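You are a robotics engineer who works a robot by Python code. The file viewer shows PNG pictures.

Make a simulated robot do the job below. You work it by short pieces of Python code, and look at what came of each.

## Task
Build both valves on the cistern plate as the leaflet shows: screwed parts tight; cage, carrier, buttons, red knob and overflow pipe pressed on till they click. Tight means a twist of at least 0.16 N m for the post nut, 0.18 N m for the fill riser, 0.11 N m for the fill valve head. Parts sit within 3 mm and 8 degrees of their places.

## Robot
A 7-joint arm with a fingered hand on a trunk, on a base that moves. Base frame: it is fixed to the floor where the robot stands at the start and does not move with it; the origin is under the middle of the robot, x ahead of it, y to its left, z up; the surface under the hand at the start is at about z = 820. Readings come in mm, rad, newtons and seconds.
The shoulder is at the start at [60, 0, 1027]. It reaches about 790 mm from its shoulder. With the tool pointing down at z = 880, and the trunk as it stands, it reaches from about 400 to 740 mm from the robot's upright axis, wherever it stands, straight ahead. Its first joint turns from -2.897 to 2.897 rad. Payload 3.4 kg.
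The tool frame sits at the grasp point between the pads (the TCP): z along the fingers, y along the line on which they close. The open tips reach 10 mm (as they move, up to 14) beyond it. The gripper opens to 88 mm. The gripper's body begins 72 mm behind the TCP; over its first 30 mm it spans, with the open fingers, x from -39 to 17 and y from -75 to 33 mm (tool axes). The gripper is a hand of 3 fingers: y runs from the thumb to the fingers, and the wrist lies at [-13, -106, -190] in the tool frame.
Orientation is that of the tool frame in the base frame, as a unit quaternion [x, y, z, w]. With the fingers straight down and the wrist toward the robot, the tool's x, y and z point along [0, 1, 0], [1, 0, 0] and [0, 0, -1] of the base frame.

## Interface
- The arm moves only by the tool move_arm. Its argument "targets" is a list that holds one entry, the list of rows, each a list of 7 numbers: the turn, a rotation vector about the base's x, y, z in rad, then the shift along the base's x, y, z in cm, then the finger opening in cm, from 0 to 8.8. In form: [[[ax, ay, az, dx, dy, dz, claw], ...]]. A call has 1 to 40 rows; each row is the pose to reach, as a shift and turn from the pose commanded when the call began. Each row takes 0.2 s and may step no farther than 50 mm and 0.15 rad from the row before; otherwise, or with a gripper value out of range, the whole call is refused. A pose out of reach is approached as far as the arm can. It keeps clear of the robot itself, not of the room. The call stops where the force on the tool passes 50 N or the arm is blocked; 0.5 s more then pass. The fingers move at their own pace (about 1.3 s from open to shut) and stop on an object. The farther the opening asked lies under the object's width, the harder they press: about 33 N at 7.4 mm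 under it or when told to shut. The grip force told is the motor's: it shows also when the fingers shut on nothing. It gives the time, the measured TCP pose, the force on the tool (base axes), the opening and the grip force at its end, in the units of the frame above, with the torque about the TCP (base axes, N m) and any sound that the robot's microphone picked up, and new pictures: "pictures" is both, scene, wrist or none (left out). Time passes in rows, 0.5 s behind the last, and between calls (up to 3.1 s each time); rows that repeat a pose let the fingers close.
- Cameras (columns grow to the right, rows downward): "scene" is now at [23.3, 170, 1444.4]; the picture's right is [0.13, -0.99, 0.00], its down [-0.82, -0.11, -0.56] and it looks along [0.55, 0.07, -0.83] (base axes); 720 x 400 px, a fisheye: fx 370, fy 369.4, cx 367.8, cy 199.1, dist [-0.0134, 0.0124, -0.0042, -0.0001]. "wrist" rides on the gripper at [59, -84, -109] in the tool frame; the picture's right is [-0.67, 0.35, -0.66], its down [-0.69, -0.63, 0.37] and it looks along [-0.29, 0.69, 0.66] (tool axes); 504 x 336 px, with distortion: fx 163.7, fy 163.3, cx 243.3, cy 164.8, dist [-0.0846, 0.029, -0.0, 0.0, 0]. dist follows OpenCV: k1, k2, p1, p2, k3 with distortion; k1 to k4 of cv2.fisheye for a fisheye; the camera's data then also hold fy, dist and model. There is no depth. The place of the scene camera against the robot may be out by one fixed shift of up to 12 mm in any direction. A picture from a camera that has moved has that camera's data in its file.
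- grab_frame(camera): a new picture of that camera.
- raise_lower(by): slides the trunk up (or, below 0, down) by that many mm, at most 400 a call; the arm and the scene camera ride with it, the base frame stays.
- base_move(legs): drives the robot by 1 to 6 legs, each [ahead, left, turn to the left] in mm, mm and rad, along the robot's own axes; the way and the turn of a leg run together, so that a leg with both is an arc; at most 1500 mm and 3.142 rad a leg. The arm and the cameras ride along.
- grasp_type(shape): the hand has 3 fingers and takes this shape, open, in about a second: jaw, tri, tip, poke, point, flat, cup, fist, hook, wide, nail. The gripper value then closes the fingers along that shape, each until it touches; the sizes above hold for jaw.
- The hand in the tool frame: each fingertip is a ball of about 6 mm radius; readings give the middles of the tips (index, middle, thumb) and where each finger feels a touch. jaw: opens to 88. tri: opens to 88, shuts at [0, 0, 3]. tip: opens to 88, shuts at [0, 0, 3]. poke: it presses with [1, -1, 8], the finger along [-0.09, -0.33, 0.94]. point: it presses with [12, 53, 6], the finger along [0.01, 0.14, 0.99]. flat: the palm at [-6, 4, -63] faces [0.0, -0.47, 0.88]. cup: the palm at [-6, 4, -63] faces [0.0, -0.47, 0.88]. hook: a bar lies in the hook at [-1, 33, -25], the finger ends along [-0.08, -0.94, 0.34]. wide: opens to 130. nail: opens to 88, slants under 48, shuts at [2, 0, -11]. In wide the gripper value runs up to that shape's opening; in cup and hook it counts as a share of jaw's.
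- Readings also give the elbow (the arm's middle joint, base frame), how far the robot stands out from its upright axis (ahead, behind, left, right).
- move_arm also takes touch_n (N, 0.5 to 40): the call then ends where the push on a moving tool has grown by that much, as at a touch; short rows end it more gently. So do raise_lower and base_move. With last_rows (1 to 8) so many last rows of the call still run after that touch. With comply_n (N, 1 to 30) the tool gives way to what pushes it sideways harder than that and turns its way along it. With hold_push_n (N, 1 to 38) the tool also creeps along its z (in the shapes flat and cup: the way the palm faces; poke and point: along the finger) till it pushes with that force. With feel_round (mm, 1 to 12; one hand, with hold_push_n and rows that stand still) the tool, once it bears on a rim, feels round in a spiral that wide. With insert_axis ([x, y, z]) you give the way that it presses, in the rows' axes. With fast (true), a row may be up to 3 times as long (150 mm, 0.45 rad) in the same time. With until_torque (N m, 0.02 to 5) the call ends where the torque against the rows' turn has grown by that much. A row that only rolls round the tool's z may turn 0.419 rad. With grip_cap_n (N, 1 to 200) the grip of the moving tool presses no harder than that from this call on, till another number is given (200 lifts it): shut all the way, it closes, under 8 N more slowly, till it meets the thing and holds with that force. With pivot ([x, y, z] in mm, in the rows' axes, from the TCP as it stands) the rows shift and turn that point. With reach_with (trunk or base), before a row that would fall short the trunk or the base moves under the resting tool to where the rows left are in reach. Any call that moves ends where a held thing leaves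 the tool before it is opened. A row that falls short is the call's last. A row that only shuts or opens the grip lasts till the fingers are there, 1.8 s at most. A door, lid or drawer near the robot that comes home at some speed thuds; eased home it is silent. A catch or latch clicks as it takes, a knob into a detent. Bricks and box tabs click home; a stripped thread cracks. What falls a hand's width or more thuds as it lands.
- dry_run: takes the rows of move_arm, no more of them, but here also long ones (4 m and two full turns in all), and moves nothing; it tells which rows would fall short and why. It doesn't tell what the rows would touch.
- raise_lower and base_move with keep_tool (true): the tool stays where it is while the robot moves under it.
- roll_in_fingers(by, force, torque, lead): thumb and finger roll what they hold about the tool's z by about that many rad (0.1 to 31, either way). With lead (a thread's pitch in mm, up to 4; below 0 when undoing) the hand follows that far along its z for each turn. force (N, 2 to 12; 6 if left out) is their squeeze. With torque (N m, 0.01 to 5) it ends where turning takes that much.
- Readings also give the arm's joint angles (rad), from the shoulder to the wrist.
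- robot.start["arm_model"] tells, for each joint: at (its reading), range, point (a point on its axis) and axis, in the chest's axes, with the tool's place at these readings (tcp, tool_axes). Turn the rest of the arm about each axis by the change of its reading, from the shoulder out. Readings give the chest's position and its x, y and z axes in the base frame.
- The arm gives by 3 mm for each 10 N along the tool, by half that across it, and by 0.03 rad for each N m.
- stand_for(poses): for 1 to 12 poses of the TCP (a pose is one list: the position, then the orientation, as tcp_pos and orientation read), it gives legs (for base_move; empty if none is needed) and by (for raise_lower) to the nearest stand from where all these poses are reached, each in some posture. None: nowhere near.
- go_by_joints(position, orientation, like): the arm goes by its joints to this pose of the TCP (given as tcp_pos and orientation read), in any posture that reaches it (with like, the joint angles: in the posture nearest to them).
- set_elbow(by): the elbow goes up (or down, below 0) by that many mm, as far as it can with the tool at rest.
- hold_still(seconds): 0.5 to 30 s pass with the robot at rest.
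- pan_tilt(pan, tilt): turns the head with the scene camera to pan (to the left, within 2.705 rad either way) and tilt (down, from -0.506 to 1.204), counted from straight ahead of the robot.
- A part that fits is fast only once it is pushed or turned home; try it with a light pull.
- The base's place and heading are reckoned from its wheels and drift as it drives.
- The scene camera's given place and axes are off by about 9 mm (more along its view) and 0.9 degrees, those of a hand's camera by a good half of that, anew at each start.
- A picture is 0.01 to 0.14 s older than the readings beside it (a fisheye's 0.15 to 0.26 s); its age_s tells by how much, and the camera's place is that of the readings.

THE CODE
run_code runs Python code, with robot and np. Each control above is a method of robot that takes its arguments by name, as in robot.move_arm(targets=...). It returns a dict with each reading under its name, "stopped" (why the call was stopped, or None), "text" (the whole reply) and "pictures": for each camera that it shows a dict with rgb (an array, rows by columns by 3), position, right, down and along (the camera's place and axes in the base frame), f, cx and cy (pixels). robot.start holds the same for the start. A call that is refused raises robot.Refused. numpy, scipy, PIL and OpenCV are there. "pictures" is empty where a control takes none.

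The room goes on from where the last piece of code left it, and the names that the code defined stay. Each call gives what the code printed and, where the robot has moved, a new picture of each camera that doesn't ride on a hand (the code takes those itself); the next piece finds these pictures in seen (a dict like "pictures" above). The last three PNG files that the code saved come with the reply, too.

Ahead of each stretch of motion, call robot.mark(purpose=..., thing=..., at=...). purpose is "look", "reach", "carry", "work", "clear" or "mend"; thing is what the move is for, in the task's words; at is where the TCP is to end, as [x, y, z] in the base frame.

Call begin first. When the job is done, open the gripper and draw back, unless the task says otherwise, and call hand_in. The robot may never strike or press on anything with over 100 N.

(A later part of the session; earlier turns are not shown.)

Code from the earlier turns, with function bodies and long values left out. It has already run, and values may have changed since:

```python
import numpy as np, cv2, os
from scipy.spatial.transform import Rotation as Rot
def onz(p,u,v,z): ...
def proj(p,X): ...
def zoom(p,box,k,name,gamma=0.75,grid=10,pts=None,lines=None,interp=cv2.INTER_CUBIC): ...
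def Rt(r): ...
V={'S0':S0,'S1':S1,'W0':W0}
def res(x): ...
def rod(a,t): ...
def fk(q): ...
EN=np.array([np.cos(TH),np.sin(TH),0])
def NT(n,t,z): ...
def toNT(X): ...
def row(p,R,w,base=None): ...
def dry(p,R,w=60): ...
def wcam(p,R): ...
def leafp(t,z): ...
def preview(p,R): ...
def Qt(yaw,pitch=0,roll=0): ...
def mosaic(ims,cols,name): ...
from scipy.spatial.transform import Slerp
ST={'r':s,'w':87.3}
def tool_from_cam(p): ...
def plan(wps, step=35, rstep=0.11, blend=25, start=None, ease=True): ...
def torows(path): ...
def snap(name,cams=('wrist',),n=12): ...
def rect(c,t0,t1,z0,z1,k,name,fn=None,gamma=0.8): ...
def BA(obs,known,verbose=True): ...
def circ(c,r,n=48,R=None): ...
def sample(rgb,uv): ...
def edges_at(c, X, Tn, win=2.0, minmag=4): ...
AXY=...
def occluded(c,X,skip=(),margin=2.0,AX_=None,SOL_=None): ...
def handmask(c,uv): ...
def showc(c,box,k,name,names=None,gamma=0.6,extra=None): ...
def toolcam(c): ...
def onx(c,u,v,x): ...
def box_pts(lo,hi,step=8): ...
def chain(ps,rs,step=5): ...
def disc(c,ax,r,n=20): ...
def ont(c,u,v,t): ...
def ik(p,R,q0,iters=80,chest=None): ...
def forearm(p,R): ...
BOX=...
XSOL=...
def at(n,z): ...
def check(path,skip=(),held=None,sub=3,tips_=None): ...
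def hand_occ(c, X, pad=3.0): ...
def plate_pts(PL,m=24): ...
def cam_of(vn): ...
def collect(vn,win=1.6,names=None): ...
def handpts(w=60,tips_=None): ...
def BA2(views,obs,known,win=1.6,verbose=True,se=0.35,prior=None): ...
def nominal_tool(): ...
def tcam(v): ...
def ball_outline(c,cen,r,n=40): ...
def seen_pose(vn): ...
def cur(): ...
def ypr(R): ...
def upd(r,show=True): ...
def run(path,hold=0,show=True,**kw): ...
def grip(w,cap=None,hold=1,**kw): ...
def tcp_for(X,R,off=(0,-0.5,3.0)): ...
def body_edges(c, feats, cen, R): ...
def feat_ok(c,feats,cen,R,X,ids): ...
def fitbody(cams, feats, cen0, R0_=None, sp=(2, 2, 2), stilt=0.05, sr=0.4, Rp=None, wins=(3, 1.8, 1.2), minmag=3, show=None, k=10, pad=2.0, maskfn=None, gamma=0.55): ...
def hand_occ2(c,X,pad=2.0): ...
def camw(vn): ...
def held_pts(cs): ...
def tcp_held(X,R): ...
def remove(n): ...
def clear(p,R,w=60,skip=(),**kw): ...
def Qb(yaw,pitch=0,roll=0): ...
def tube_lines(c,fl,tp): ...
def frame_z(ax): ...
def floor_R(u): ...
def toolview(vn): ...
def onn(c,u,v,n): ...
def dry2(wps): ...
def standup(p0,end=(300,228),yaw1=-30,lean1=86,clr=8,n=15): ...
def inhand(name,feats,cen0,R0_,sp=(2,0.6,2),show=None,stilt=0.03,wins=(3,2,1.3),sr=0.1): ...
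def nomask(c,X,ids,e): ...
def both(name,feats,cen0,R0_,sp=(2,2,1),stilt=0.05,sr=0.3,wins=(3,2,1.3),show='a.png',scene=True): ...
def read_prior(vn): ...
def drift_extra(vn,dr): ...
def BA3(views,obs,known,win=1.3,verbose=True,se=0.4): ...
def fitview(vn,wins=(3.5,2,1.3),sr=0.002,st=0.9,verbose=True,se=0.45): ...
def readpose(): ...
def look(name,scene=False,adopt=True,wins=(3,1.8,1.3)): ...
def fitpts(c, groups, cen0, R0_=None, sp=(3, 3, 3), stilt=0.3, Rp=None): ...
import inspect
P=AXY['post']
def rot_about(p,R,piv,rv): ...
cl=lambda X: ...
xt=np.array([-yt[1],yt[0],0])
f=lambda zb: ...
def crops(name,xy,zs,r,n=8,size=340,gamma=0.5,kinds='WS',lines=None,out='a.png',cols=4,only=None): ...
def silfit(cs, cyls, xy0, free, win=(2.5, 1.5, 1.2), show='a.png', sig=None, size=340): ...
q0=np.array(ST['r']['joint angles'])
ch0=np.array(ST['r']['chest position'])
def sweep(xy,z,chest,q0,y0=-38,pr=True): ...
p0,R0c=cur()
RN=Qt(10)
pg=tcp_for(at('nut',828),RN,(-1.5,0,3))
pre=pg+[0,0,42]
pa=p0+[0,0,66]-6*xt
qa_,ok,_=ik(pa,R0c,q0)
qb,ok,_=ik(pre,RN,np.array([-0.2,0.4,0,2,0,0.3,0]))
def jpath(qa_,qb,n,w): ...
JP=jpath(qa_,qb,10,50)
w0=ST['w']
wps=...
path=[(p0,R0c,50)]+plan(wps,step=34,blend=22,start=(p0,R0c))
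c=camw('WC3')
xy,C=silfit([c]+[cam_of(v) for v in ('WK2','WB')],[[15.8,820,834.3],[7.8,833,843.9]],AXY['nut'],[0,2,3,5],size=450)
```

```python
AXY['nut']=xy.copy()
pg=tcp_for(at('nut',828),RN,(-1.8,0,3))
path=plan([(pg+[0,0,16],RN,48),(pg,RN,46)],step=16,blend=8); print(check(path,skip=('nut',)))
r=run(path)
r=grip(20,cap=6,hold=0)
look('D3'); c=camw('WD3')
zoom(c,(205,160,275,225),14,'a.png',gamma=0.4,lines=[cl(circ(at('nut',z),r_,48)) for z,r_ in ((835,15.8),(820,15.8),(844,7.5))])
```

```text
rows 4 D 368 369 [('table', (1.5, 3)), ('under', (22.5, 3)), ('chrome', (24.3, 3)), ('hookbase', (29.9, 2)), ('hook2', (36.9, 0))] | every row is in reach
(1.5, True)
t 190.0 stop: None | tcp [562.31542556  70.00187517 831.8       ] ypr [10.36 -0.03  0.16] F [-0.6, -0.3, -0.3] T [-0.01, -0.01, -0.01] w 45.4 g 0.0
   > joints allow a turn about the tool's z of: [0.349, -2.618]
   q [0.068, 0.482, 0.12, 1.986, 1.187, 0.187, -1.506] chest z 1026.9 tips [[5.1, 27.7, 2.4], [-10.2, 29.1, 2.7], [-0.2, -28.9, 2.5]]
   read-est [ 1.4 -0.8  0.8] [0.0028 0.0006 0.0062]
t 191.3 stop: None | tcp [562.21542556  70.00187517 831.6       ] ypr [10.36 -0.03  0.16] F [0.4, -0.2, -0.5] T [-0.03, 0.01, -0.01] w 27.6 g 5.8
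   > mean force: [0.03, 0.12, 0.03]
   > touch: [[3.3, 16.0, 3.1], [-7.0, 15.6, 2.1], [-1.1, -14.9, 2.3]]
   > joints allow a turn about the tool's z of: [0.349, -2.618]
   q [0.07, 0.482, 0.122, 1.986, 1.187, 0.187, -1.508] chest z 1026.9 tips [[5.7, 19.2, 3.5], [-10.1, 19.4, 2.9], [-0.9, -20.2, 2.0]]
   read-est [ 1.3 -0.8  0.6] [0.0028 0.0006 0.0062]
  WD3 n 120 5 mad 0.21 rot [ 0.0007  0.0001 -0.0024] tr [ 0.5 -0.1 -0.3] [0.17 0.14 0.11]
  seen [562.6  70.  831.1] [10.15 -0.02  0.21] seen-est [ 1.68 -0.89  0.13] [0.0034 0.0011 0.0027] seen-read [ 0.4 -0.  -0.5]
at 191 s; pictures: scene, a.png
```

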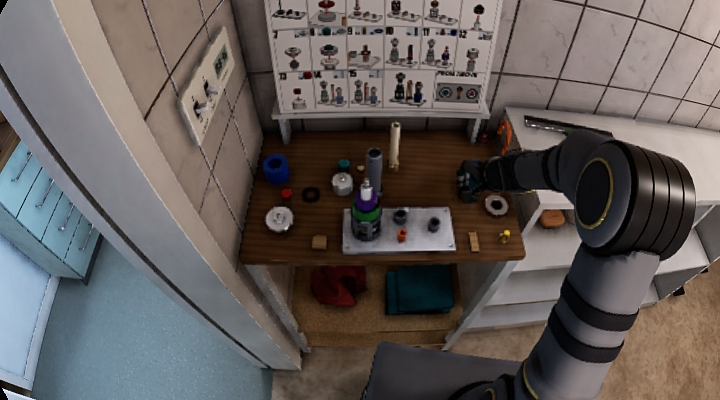

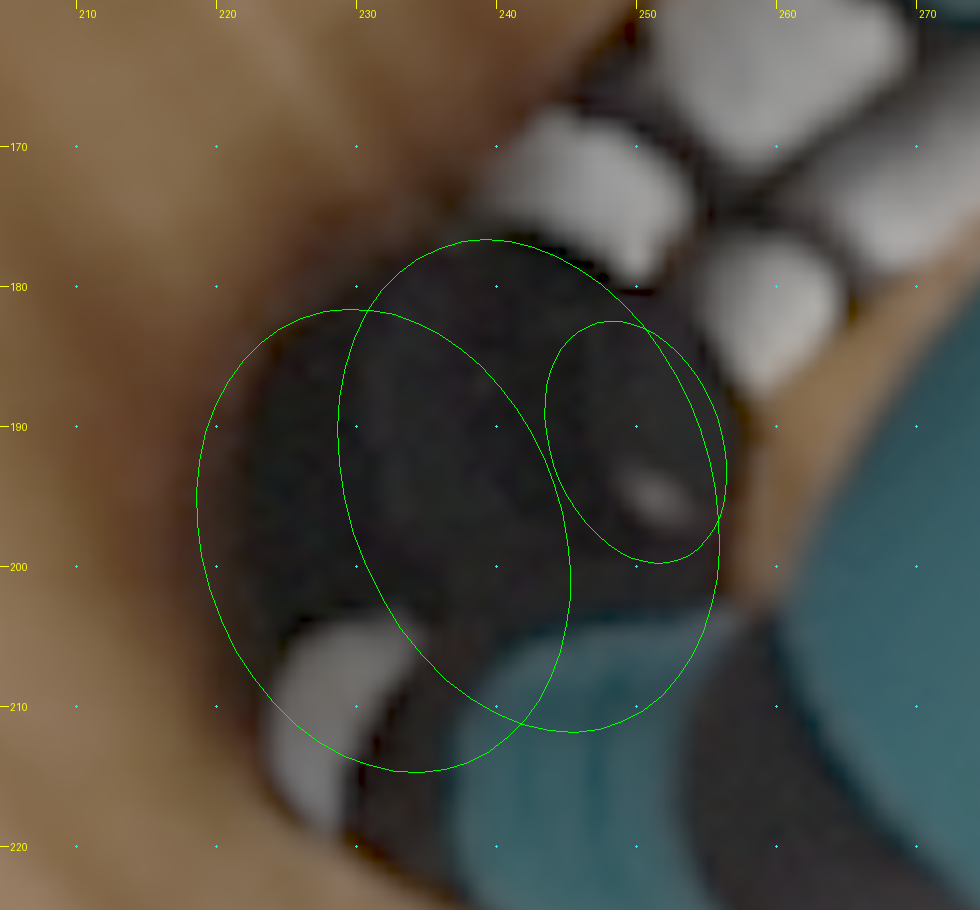

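```python
remove('nut')
p0,R0c=cur(); HELD={'p':np.array([-2.0,0.8,11.3]),'R':R0c.inv()}   # bottom face centre of the nut
print(R0c.inv().apply(at('nut',819.8)-p0))
hp=held_pts([(16,0,15),(7.5,15,24)])
YS=120; RS=Qt(YS); pa=tcp_held([*P,988],RS)
path=plan([(p0+[0,0,40],R0c,20),(np.array([505,135,985.]),Qt(55),20),(pa+[8,-14,14],Qt(YS-6),20),(pa+[0,0,7],RS,20),(pa,RS,20)],step=28,rstep=0.14,blend=18)
ok=check(path,held=hp); 
print(dry2(path+[(tcp_held([*P,980],Qt(a)),Qt(a),20) for a in range(YS,-115,-38)]))
```

```text
[-0.36624775 -1.20979548 11.32398348]
rows 17 D 372 482 [('table', (3.9, 0)), ('post', (11.3, 16)), ('under', (24.9, 0)), ('piston', (26.1, 16)), ('chrome', (27.1, 0))] | every row is in reach
every row is in reach
at 191 s; pictures: scene
```

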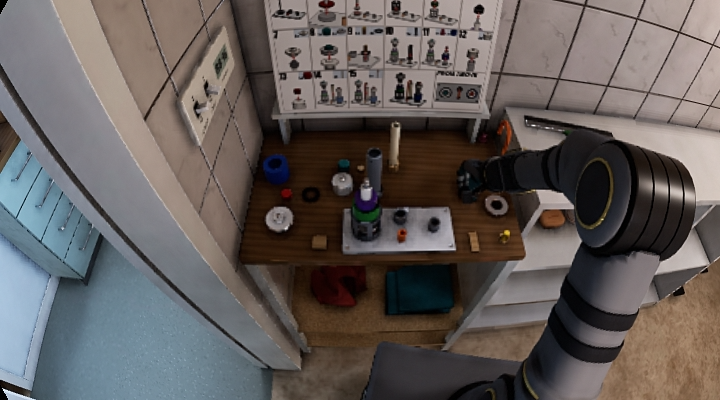

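```python
robot.mark(purpose='carry',thing='post nut',at=[float(v) for v in tcp_held([*P,981],RS)])
r=run(path)
look('E3',scene=True); c=camw('WE3'); p,R=cur(); b=p+R.apply(HELD['p']); print(b)
a_=zoom(c,(195,160,275,235),9,None,gamma=0.5,lines=[cl(circ(b+[0,0,z],r_,48)) for z,r_ in ((15,15.8),(0,15.8),(24,7.5))]+[cl(circ([*P,z],r_,48)) for z,r_ in ((962.5,9.2),(937,19))])
mosaic([a_,zoom(c,(195,160,275,235),9,None,gamma=0.4,grid=0)],2,'a.png')
cs=fitview('SE3',sr=0.004,st=2); u=proj(cs,np.array([[*P,985]]))[0]
zoom(cs,(u[0]-30,u[1]-30,u[0]+30,u[1]+30),14,'b.png',gamma=0.6,lines=[(lambda u:np.vstack([u,u[:1]]))(proj(cs,circ(b+[0,0,z],r_,48))) for z,r_ in ((15,15.8),(0,15.8))])
```

```text
t 193.7 stop: stopped in row 11: the held thing left the tool; the commanded pose is now the measured one | tcp [498.21542556 146.30187517 987.6       ] ypr [60.33  0.05 -0.47] F [-0.2, -0.1, -0.6] T [0.0, -0.03, -0.01] w 20.1 g 6.1
   > joints allow a turn about the tool's z of: [0.698, -1.745]
   > heard: thud
   > stopped in row 11: the held thing left the tool; the commanded pose is now the measured one
   q [-0.075, 0.199, 0.035, 1.799, 0.712, 0.99, -1.532] chest z 1026.9 tips [[4.7, 12.8, 3.2], [-9.1, 16.1, 3.7], [-0.4, -12.0, 1.7]]
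  WE3 n 162 13 mad 0.19 rot [-0.002   0.0002 -0.0017] tr [-0.  -1.9 -0.3] [0.38 0.31 0.28]
  seen [498.6 144.3 986.9] [60.17  0.16 -0.5 ] seen-est [ 0.36 -1.99 -0.69] [-0.0021  0.     -0.0028] seen-read [ 0.4 -2.  -0.7]
[500.80540273 144.42414472 975.62407557]
  SE3 n 237 15 mad 0.21 rot [ 0.0001 -0.0006  0.0007] tr [-0.3 -0.8 -0.2] [1.11 1.03 0.87]
at 194 s; pictures: scene, a.png, b.png
```

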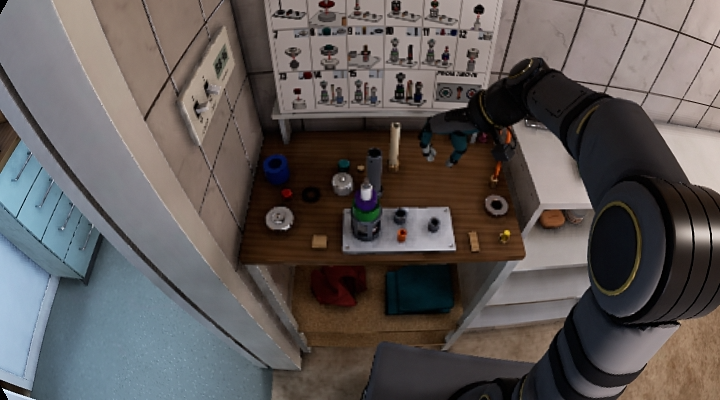

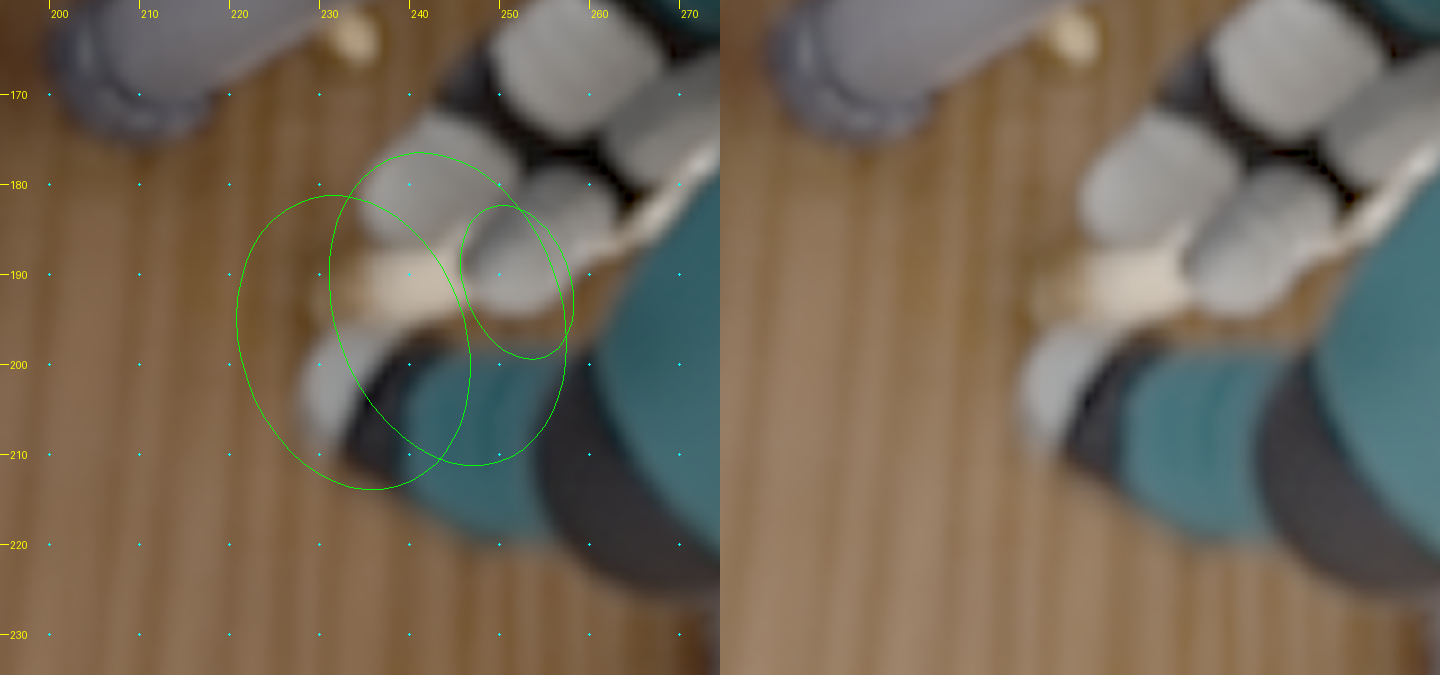

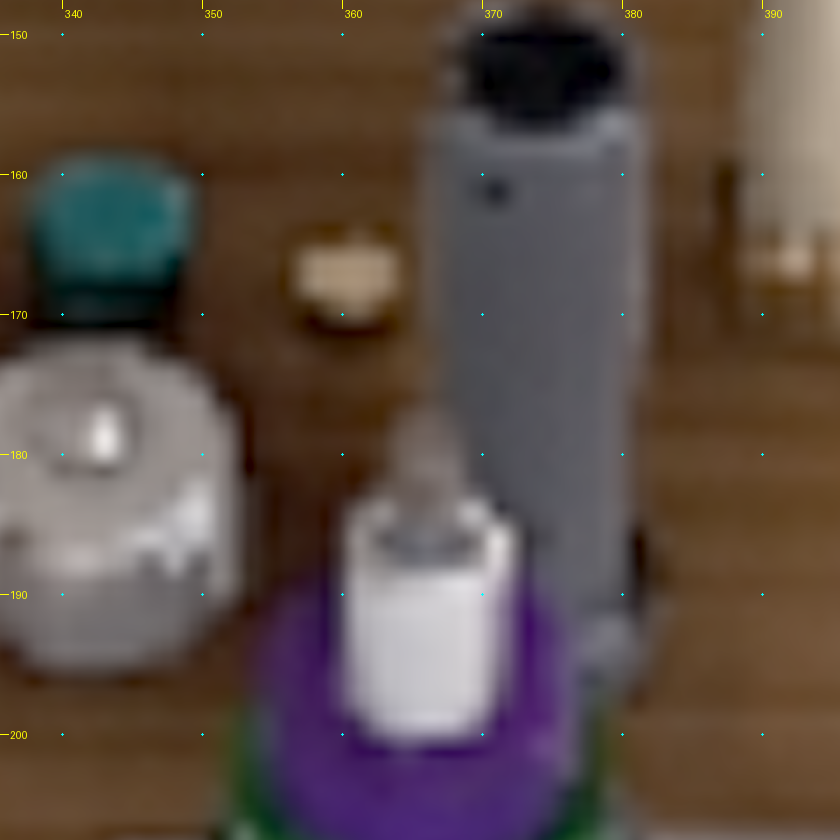

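```python
zoom(V['SE3'],(230,100,560,330),4.4,'a.png',grid=20,gamma=0.6)
zoom(V['WE3'],(0,0,504,336),2.8,'b.png',grid=50,gamma=0.55)
d=np.abs(np.asarray(V['SE3']['rgb'],float)-np.asarray(V['SC3']['rgb'],float)).max(2)
zoom(np.stack([d*4]*3,-1),(0,0,720,400),2,'c.png',grid=50,gamma=1)
```

```text
at 194 s; pictures: a.png, b.png, c.png
```

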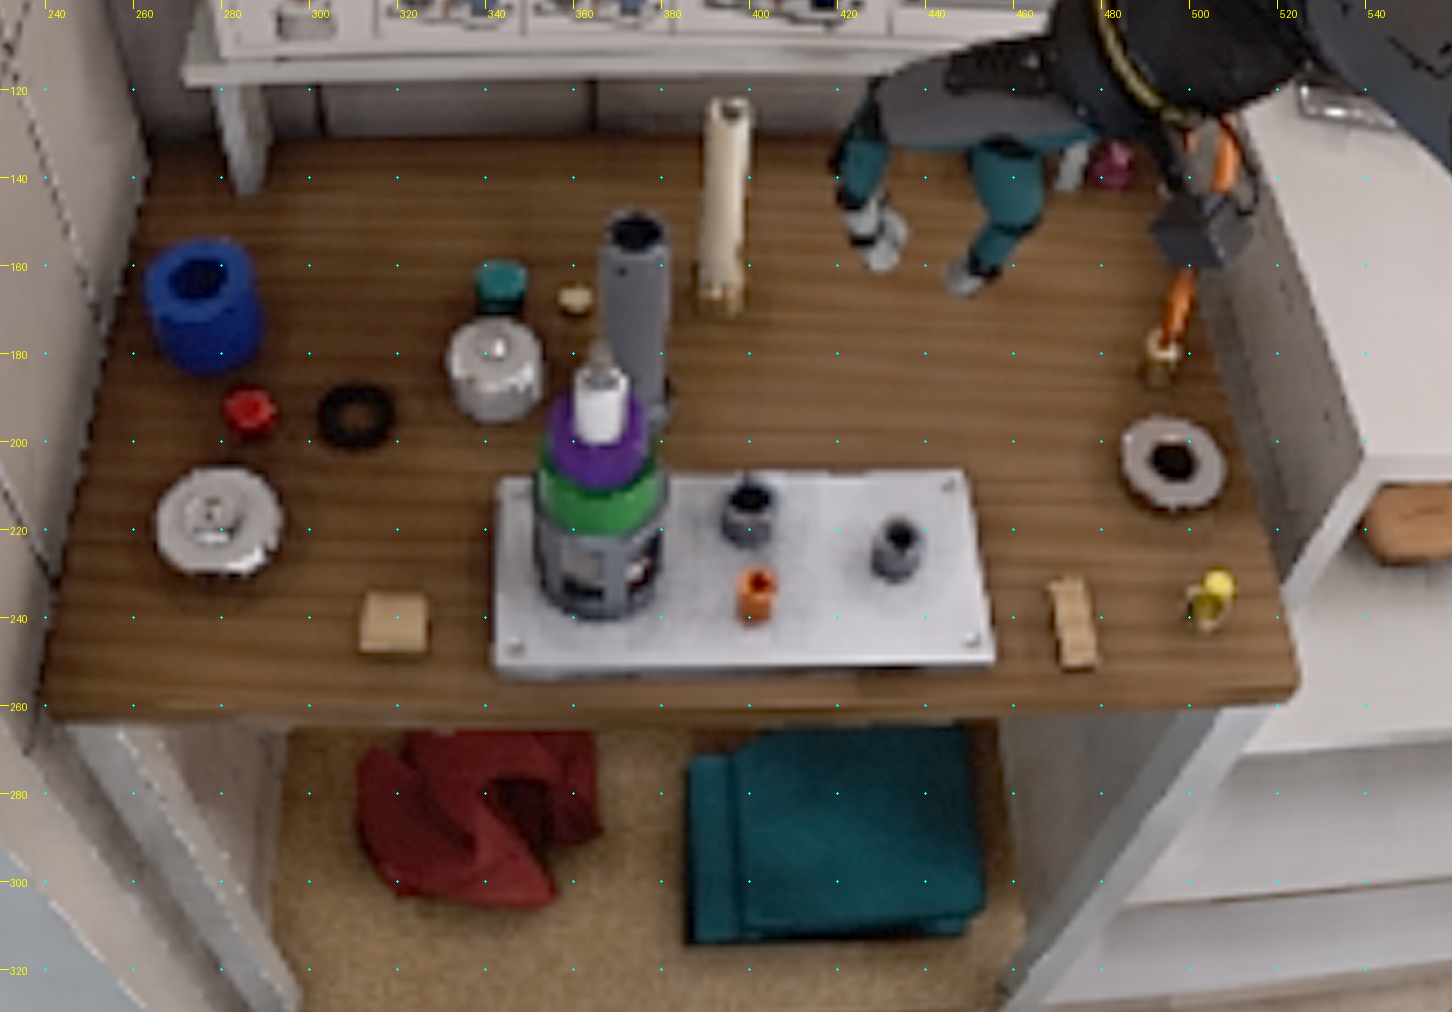

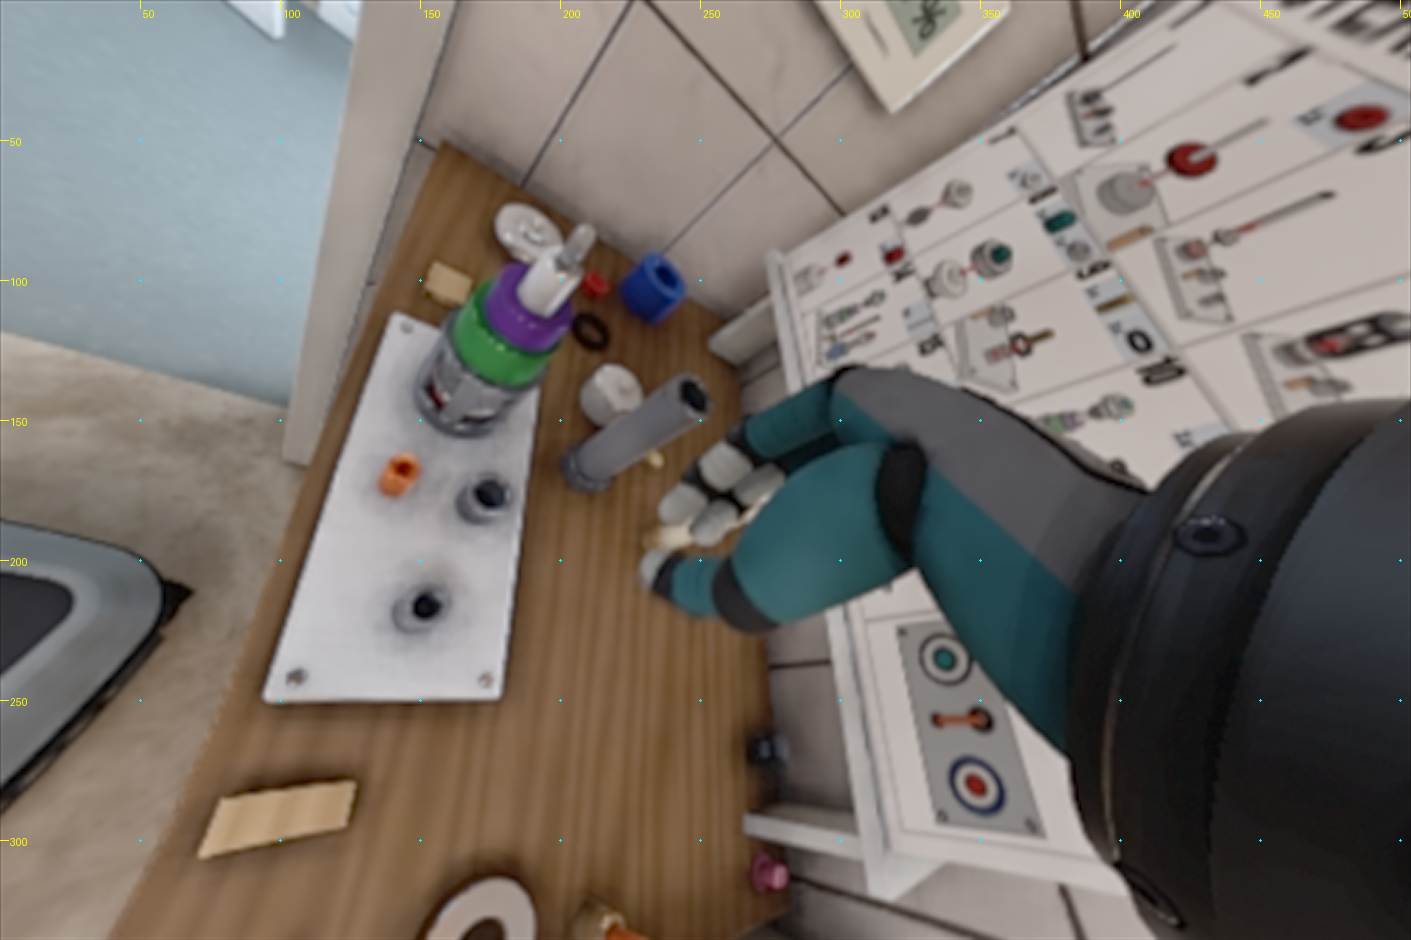

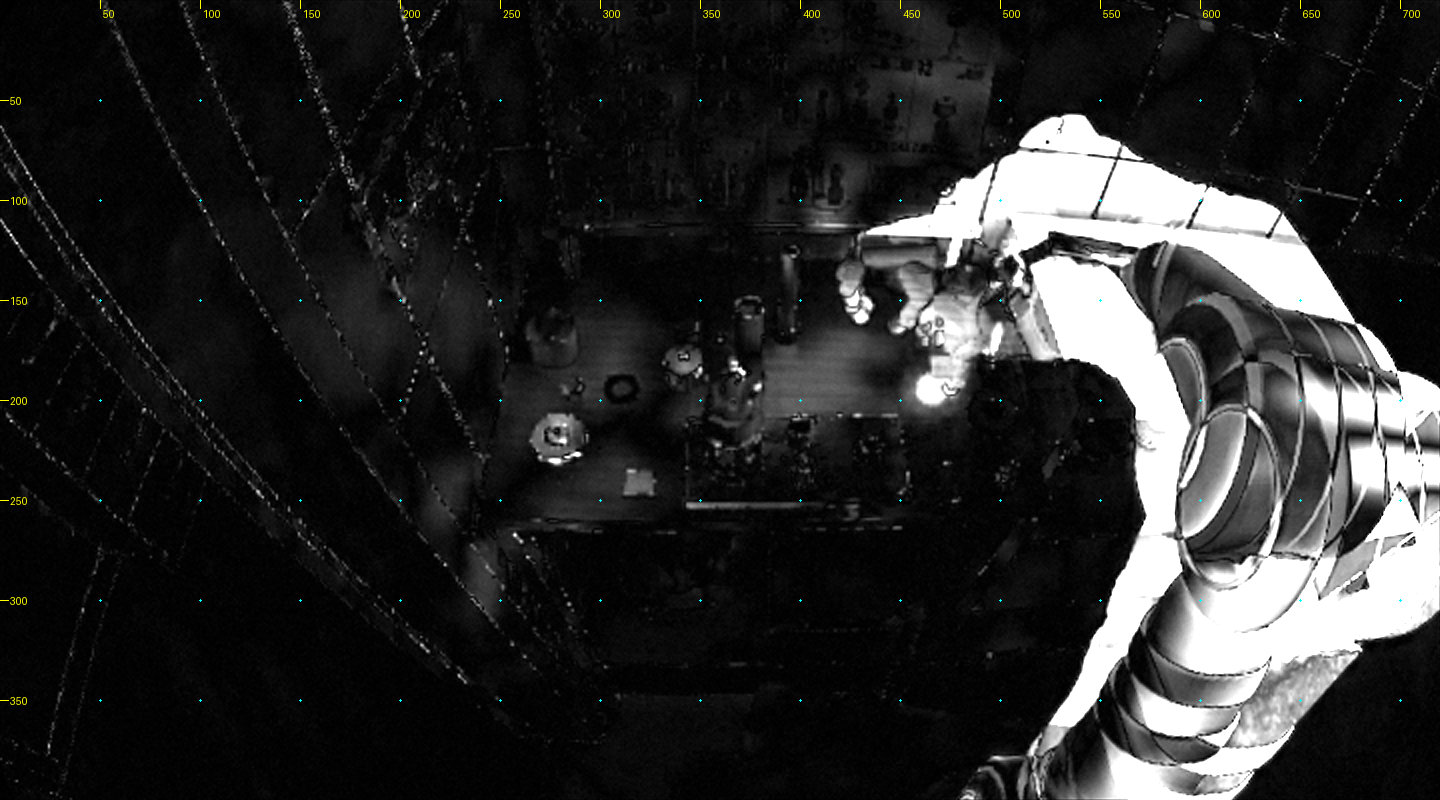

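```python
V['WE3']=V['WE3']; c=camw('WE3')
ims=[zoom(c,(255,250,295,290),17,None,gamma=g,grid=10 if g==0.5 else 0) for g in (0.5,0.35)]
mosaic(ims,2,'a.png')
for z in (828,835): X=onz(c,[273.5,268],z); print(z,X,toNT(np.array([X]))[0] if np.ndim(X)==1 else toNT(X))
print(BOX)
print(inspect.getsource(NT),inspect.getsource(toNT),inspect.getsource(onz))
```

```text
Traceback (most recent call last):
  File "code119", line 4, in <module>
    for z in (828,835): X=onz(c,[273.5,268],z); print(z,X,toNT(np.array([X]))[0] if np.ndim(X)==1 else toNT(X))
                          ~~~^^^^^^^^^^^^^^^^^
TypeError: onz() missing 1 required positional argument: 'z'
at 194 s; pictures: a.png
```

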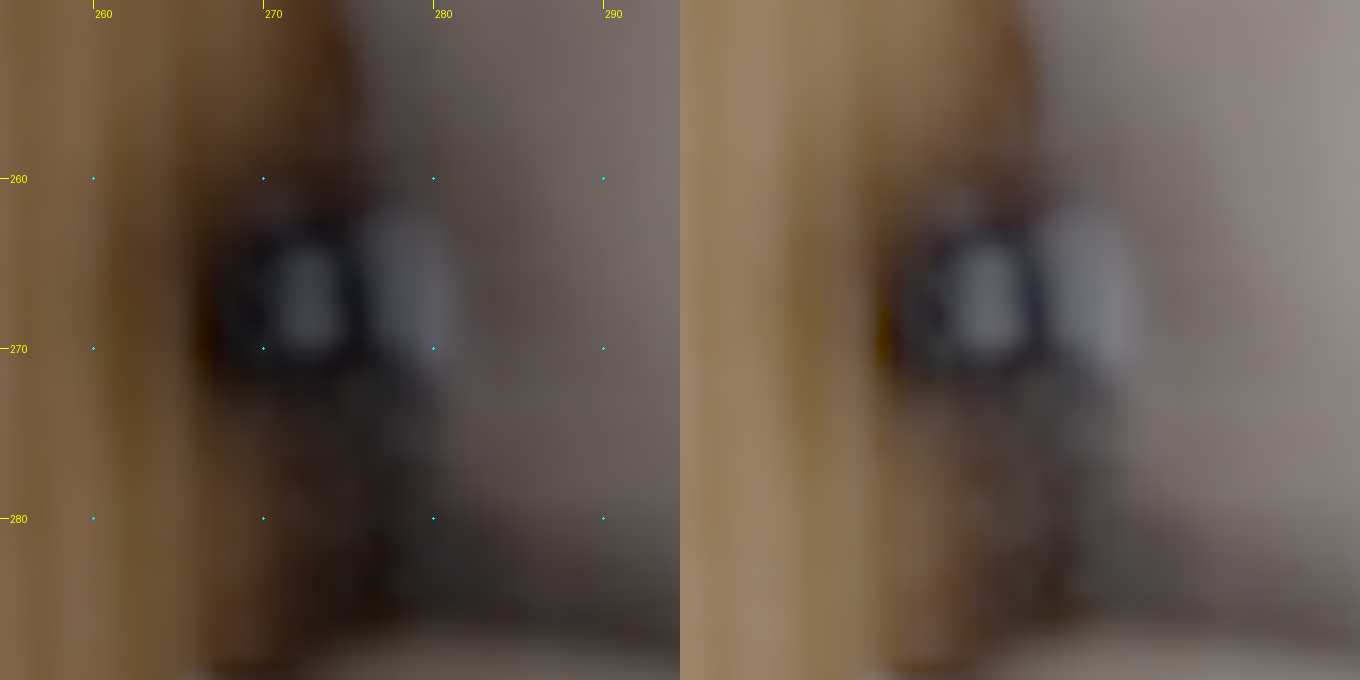

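```python
for z in (828,835): X=onz(c,273.5,268,z); print(z,X,toNT(np.atleast_2d(X)))
for uv in ((275.5,255),(275,248),(276,283)): X=onz(c,*uv,819.5); print('wall foot',toNT(np.atleast_2d(X)))
print(BOX); print(XSOL.keys()); print(c['position'],toNT(c['position'][None]))
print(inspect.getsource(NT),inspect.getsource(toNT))
cs=cam_of('SE3'); print(proj(cs,np.atleast_2d(onz(c,273.5,268,835))))
```

```text
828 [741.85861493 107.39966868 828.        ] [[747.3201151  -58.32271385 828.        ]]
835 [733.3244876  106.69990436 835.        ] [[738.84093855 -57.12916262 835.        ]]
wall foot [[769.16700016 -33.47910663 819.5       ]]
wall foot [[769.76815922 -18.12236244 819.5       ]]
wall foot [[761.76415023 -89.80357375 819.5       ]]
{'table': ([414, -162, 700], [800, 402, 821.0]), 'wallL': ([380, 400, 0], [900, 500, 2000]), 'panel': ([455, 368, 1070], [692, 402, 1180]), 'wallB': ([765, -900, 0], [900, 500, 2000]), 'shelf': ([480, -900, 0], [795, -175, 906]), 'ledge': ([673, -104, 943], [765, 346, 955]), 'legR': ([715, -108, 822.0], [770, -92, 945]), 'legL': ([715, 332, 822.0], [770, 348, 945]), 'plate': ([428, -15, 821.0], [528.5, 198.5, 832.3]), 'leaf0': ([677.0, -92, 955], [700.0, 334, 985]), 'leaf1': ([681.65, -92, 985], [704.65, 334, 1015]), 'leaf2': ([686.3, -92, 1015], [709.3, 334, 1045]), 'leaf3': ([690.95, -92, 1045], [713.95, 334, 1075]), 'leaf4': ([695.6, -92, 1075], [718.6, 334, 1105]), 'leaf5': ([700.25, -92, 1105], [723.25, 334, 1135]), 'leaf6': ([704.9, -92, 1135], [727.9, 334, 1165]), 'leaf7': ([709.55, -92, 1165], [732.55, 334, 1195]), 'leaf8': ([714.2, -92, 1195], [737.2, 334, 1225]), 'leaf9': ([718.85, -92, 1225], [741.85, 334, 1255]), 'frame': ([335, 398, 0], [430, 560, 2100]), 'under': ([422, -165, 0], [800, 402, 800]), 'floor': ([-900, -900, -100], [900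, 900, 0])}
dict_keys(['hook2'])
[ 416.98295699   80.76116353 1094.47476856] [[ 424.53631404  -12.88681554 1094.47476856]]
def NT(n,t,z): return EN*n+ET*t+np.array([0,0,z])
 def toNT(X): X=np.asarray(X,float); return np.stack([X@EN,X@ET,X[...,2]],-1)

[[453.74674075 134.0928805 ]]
at 194 s; pictures: none, as the robot has not moved
```

```python
Xn=NT(744,-57,835.5); res=[]
for yaw in (-30,-20,-10,0,10):
  for pit in (30,35,40,45,50):
    for lean in (-15,0,15,30):
        R=Qt(yaw,pit,lean); pg=tcp_for(Xn+[0,0,6],R,(-2,0,3))
        o,D=clear(pg,R,36,top=4); res.append((min(v for n,v in o if n not in('table','wallB')),yaw,pit,lean,o,D))
res.sort(key=lambda t:-t[0])
for r_ in res[:14]: print(r_)
print([r_ for r_ in res if r_[1]==0 and r_[3]==0])
```

```text
(12.8, -20, 45, 0, [('wallB', -2.7), ('table', -2.3), ('ledge', 12.8), ('ovf', 16.5)], 463)
(12.8, -10, 45, 0, [('table', -2.3), ('wallB', -2.2), ('ledge', 12.8), ('legR', 16.3)], 455)
(10.5, -10, 45, -15, [('wallB', -3.5), ('table', -2.7), ('ledge', 10.5), ('ovf', 12.6)], 468)
(10.5, 0, 45, -15, [('table', -2.7), ('wallB', -2.6), ('ledge', 10.5), ('under', 18.3)], 457)
(10.5, 10, 45, -15, [('table', -2.7), ('wallB', -1.1), ('ledge', 10.5), ('under', 18.3)], 455)
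(9.9, -30, 45, 15, [('table', -1.9), ('wallB', -1.2), ('legR', 9.9), ('ledge', 13.8)], 459)
(9.4, 10, 50, -15, [('table', -4.5), ('wallB', 0.4), ('chrome', 9.4), ('ledge', 15.2)], 456)
(9.3, -20, 45, 15, [('table', -1.9), ('wallB', -1.3), ('legR', 9.3), ('ledge', 13.8)], 455)
(9.0, -20, 40, 0, [('wallB', -4.1), ('table', -0.7), ('ledge', 9.0), ('legR', 16.0)], 464)
(9.0, -10, 40, 0, [('wallB', -3.7), ('table', -0.7), ('ledge', 9.0), ('legR', 10.8)], 456)
(8.4, 0, 45, 0, [('table', -2.3), ('wallB', -1.3), ('legR', 8.4), ('ledge', 12.8)], 456)
(8.0, -30, 40, 15, [('wallB', -2.6), ('table', -0.3), ('legR', 8.0), ('ledge', 10.1)], 459)
(6.6, -20, 40, 15, [('wallB', -2.8), ('table', -0.3), ('legR', 6.6), ('ledge', 10.1)], 455)
(6.5, -10, 40, -15, [('wallB', -4.9), ('table', -1.1), ('ledge', 6.5), ('ovf', 12.4)], 469)
[(8.4, 0, 45, 0, [('table', -2.3), ('wallB', -1.3), ('legR', 8.4), ('ledge', 12.8)], 456), (4.5, 0, 50, 0, [('table', -3.7), ('wallB', 0.3), ('chrome', 4.5), ('legR', 14.1)], 457), (3.0, 0, 40, 0, [('wallB', -2.7), ('table', -0.7), ('legR', 3.0), ('ledge', 9.0)], 458), (-1.1, 0, 35, 0, [('wallB', -4.1), ('legR', -1.1), ('table', 1.1), ('ledge', 5.8)], 461), (-2.0, 0, 30, 0, [('wallB', -5.3), ('legR', -2.0), ('table', 2.9), ('ledge', 3.2)], 468)]
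at 194 s; pictures: none, as the robot has not moved
```

```python
RM=Qt(-10,45,0); pg=tcp_for(Xn+[0,0,7],RM,(-2,0,3)); pre=pg-62*EN+[0,0,22]
p0,R0c=cur()
path=plan([(0.5*(p0+pre)+[-15,0,8],Qt(22,20,0),44),(pre,RM,44)],step=30,rstep=0.13,blend=30)
ok=check(path); print(dry2(path+[(pg,RM,40)]))
if ok[0]>12 and ok[1]:
    robot.mark(purpose='mend',thing='post nut',at=[float(v) for v in pg])
    r=run(path); look('F3',scene=True); c=camw('WF3'); cs=fitview('SF3',sr=0.004,st=2)
    u=proj(c,Xn[None])[0]; v=proj(cs,Xn[None])[0]
    mosaic([zoom(c,(u[0]-30,u[1]-30,u[0]+30,u[1]+30),11.5,None,gamma=0.45),zoom(cs,(v[0]-20,v[1]-20,v[0]+20,v[1]+20),17,None,gamma=0.45)],2,'a.png')
    zoom(c,(0,0,504,336),2.5,'b.png',grid=50,gamma=0.55)
```

```text
rows 13 D 346 408 [('ledge', (8.8, 10)), ('table', (17.9, 12)), ('leaf0', (20.4, 9)), ('legR', (23.2, 12)), ('inlet', (33.8, 12))] | every row is in reach
every row is in reach
at 194 s; pictures: scene
```

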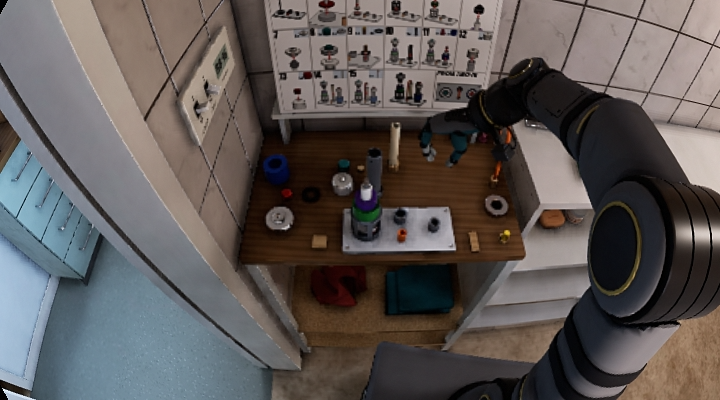

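```python
pre=pg-64*EN+[0,0,16]
path=plan([(0.5*(p0+pre)-28*EN+[0,0,2],Qt(22,20,0),44),(pre-38*EN+[0,0,10],Qt(-6,41,0),44),(pre,RM,44)],step=30,rstep=0.13,blend=25)
ok=check(path)
if ok[0]>11 and ok[1]:
    robot.mark(purpose='mend',thing='post nut',at=[float(v) for v in pg])
    r=run(path); look('F3',scene=True); c=camw('WF3'); cs=fitview('SF3',sr=0.004,st=2)
    u=proj(c,Xn[None])[0]; v=proj(cs,Xn[None])[0]
    mosaic([zoom(c,(u[0]-30,u[1]-30,u[0]+30,u[1]+30),11.5,None,gamma=0.45),zoom(cs,(v[0]-20,v[1]-20,v[0]+20,v[1]+20),17,None,gamma=0.45)],2,'a.png')
    zoom(c,(0,0,504,336),2.5,'b.png',grid=50,gamma=0.55)
```

```text
rows 13 D 328 408 [('table', (11.9, 12)), ('ledge', (22.4, 12)), ('legR', (24.3, 12)), ('inlet', (26.6, 10)), ('plate', (31.0, 12))] | would fall short: row 10, 11, 12, 13 (row 10: joint 5 at its end (1 is at the shoulder); short by 15.0 mm and 0.087 rad; another posture of the arm reaches the last pose; with reach_with the robot looks for a place from which the rows are in reach)
at 194 s; pictures: scene
```

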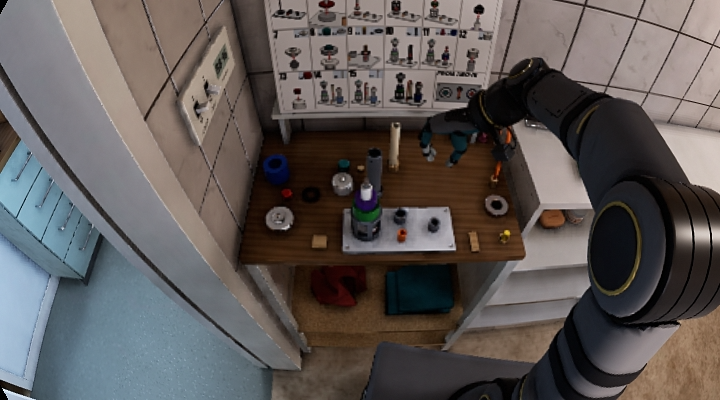

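```python
def ikpath(path,q=None):
    q=np.array(ST['r']['joint angles']) if q is None else q; out=[]
    for p,R,w in path:
        q,ok,_=ik(p,R,q); out.append(q)
    return np.array(out)
def jguided(wps,qend,step=30,rstep=0.13,blend=25,frac=1.0,q0=None,start=None):
    # positions from wps; orientation so that the wrist joints run straight to those of qend
    base=plan(wps,step=step,rstep=rstep,blend=blend,start=start); q0=np.array(ST['r']['joint angles']) if q0 is None else q0; ch=np.array(ST['r']['chest position'])
    p0=(start or cur())[0]; S=np.cumsum([np.linalg.norm(b[0]-a) for a,b in zip([p0]+[b[0] for b in base[:-1]],base)]); U=np.clip(S/S[-1]/frac,0,1); out=[]; q=q0.copy()
    for (p,R,w),u in zip(base,U):
        qq=q0+(qend-q0)*u; q[2]=qq[2]; q[4:]=qq[4:]
        for it in range(30):
            tp,tR,pts,axs=fk(q); e=p-ch-tp; J=np.cross(axs,tp-pts).T[:,[0,1,3]]; q[[0,1,3]]+=np.clip(np.linalg.solve(J,e),-.2,.2)
            if np.abs(e).max()<.1: break
        out.append((p,Rot.from_matrix(fk(q)[1]),w))
    # blend the small model error away towards the end
    dR=base[-1][1]*out[-1][1].inv(); out=[(p,Rot.from_rotvec(dR.as_rotvec()*u)*R,w) for (p,R,w),u in zip(out,S/S[-1])]
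    fine=[]; prev=start or cur()
    for p,R,w in out:
        n=int(np.ceil((R*prev[1].inv()).magnitude()/0.145)) or 1; sl=Slerp([0,1],Rot.concatenate([prev[1],R]))
        fine+=[(prev[0]+(p-prev[0])*k/n,sl(k/n),w) for k in range(1,n+1)]; prev=(p,R)
    return fine
q0=np.array(ST['r']['joint angles'])
qe,ok,_=ik(pre,RM,np.array([-0.2,0.4,0,2,0,-0.5,0])); print(qe.round(2),ok)
path=jguided([(0.5*(p0+pre)-28*EN+[0,0,2],Qt(22,20,0),44),(pre-38*EN+[0,0,10],Qt(-6,41,0),44),(pre,RM,44)],qe,frac=0.92)
ok=check(path); print(dry2(path+[(pg,RM,40)])); print([ypr(b[1]) for b in path]); print(ikpath(path)[:,4:].round(1).T)
```

```text
[-0.23  0.79 -0.04  1.9   0.18 -0.99 -0.05] True
rows 18 D 345 409 [('table', (11.9, 17)), ('ledge', (22.4, 17)), ('legR', (24.3, 17)), ('inlet', (29.1, 17)), ('plate', (31.0, 17))] | every row is in reach
every row is in reach
[array([55.92,  1.18, -1.57]), array([51.97,  1.74, -2.92]), array([48.01,  2.2 , -4.3 ]), array([40.49,  2.05, -7.07]), array([33.47,  0.8 , -9.64]), array([ 27.03,  -1.41, -11.83]), array([ 20.96,  -4.64, -13.57]), array([ 14.73,  -9.51, -14.77]), array([ 11.8 , -12.63, -14.88]), array([  8.85, -15.76, -14.83]), array([  6.27, -19.19, -14.23]), array([  3.6 , -22.6 , -13.44]), array([  1.21, -26.25, -12.04]), array([ -1.37, -29.85, -10.41]), array([ -3.82, -34.21,  -7.8 ]), array([ -6.66, -38.46,  -4.81]), array([-10.01, -44.25,  -0.08]), array([-10., -45.,   0.])]
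[[ 0.7  0.7  0.7  0.6  0.6  0.5  0.5  0.6  0.6  0.5  0.5  0.4  0.3  0.3  0.3  0.2  0.2  0.2]
 [ 0.9  0.8  0.8  0.6  0.5  0.3  0.2 -0.  -0.2 -0.3 -0.4 -0.5 -0.6 -0.7 -0.8 -0.9 -1.  -1. ]
 [-1.5 -1.4 -1.4 -1.2 -1.1 -1.  -1.  -0.9 -0.9 -0.8 -0.7 -0.6 -0.5 -0.4 -0.3 -0.3 -0.2 -0.2]]
at 194 s; pictures: scene
```

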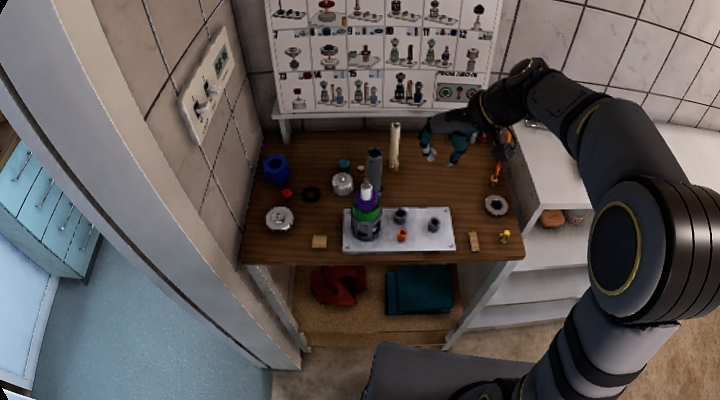

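```python
path=plan(path,step=32,rstep=0.135,blend=4); ok=check(path)
if ok[0]>11 and ok[1]:
    robot.mark(purpose='mend',thing='post nut',at=[float(v) for v in pg])
    r=run(path); look('F3',scene=True); c=camw('WF3'); cs=fitview('SF3',sr=0.004,st=2)
    u=proj(c,Xn[None])[0]; v=proj(cs,Xn[None])[0]
    mosaic([zoom(c,(u[0]-30,u[1]-30,u[0]+30,u[1]+30),11.5,None,gamma=0.45),zoom(cs,(v[0]-20,v[1]-20,v[0]+20,v[1]+20),17,None,gamma=0.45)],2,'a.png')
    zoom(c,(0,0,504,336),2.5,'b.png',grid=50,gamma=0.55)
```

```text
rows 14 D 345 409 [('table', (11.9, 13)), ('ledge', (22.4, 13)), ('legR', (24.3, 13)), ('inlet', (29.1, 13)), ('plate', (31.0, 13))] | every row is in reach
t 197.8 stop: None | tcp [674.71542556  96.90187517 859.8       ] ypr [ -9.86 -44.9    0.25] F [0.0, -0.2, 0.2] T [0.0, 0.01, 0.0] w 42.6 g 0.0
   > joints allow a turn about the tool's z of: [5.76, -6.109]
   q [0.199, 0.852, 0.438, 1.911, 0.101, -1.026, -0.367] chest z 1025.7 tips [[4.9, 28.7, 3.9], [-8.5, 28.1, 4.2], [-0.4, -29.1, 2.4]]
   read-est [ 1.   1.1 -0.8] [0.003  0.0019 0.0056]
no features
  seen [674.3  97.1 860.1] [ -9.9  -44.97   0.21] seen-est [ 0.58  1.32 -0.48] [0.0026 0.0007 0.0043] seen-read [-0.5  0.2  0.3]
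  SF3 n 198 13 mad 0.22 rot [-0.0006 -0.0003 -0.0006] tr [ 0.   0.5 -0.2] [1.23 1.19 0.96]
at 198 s; pictures: scene, a.png, b.png
```

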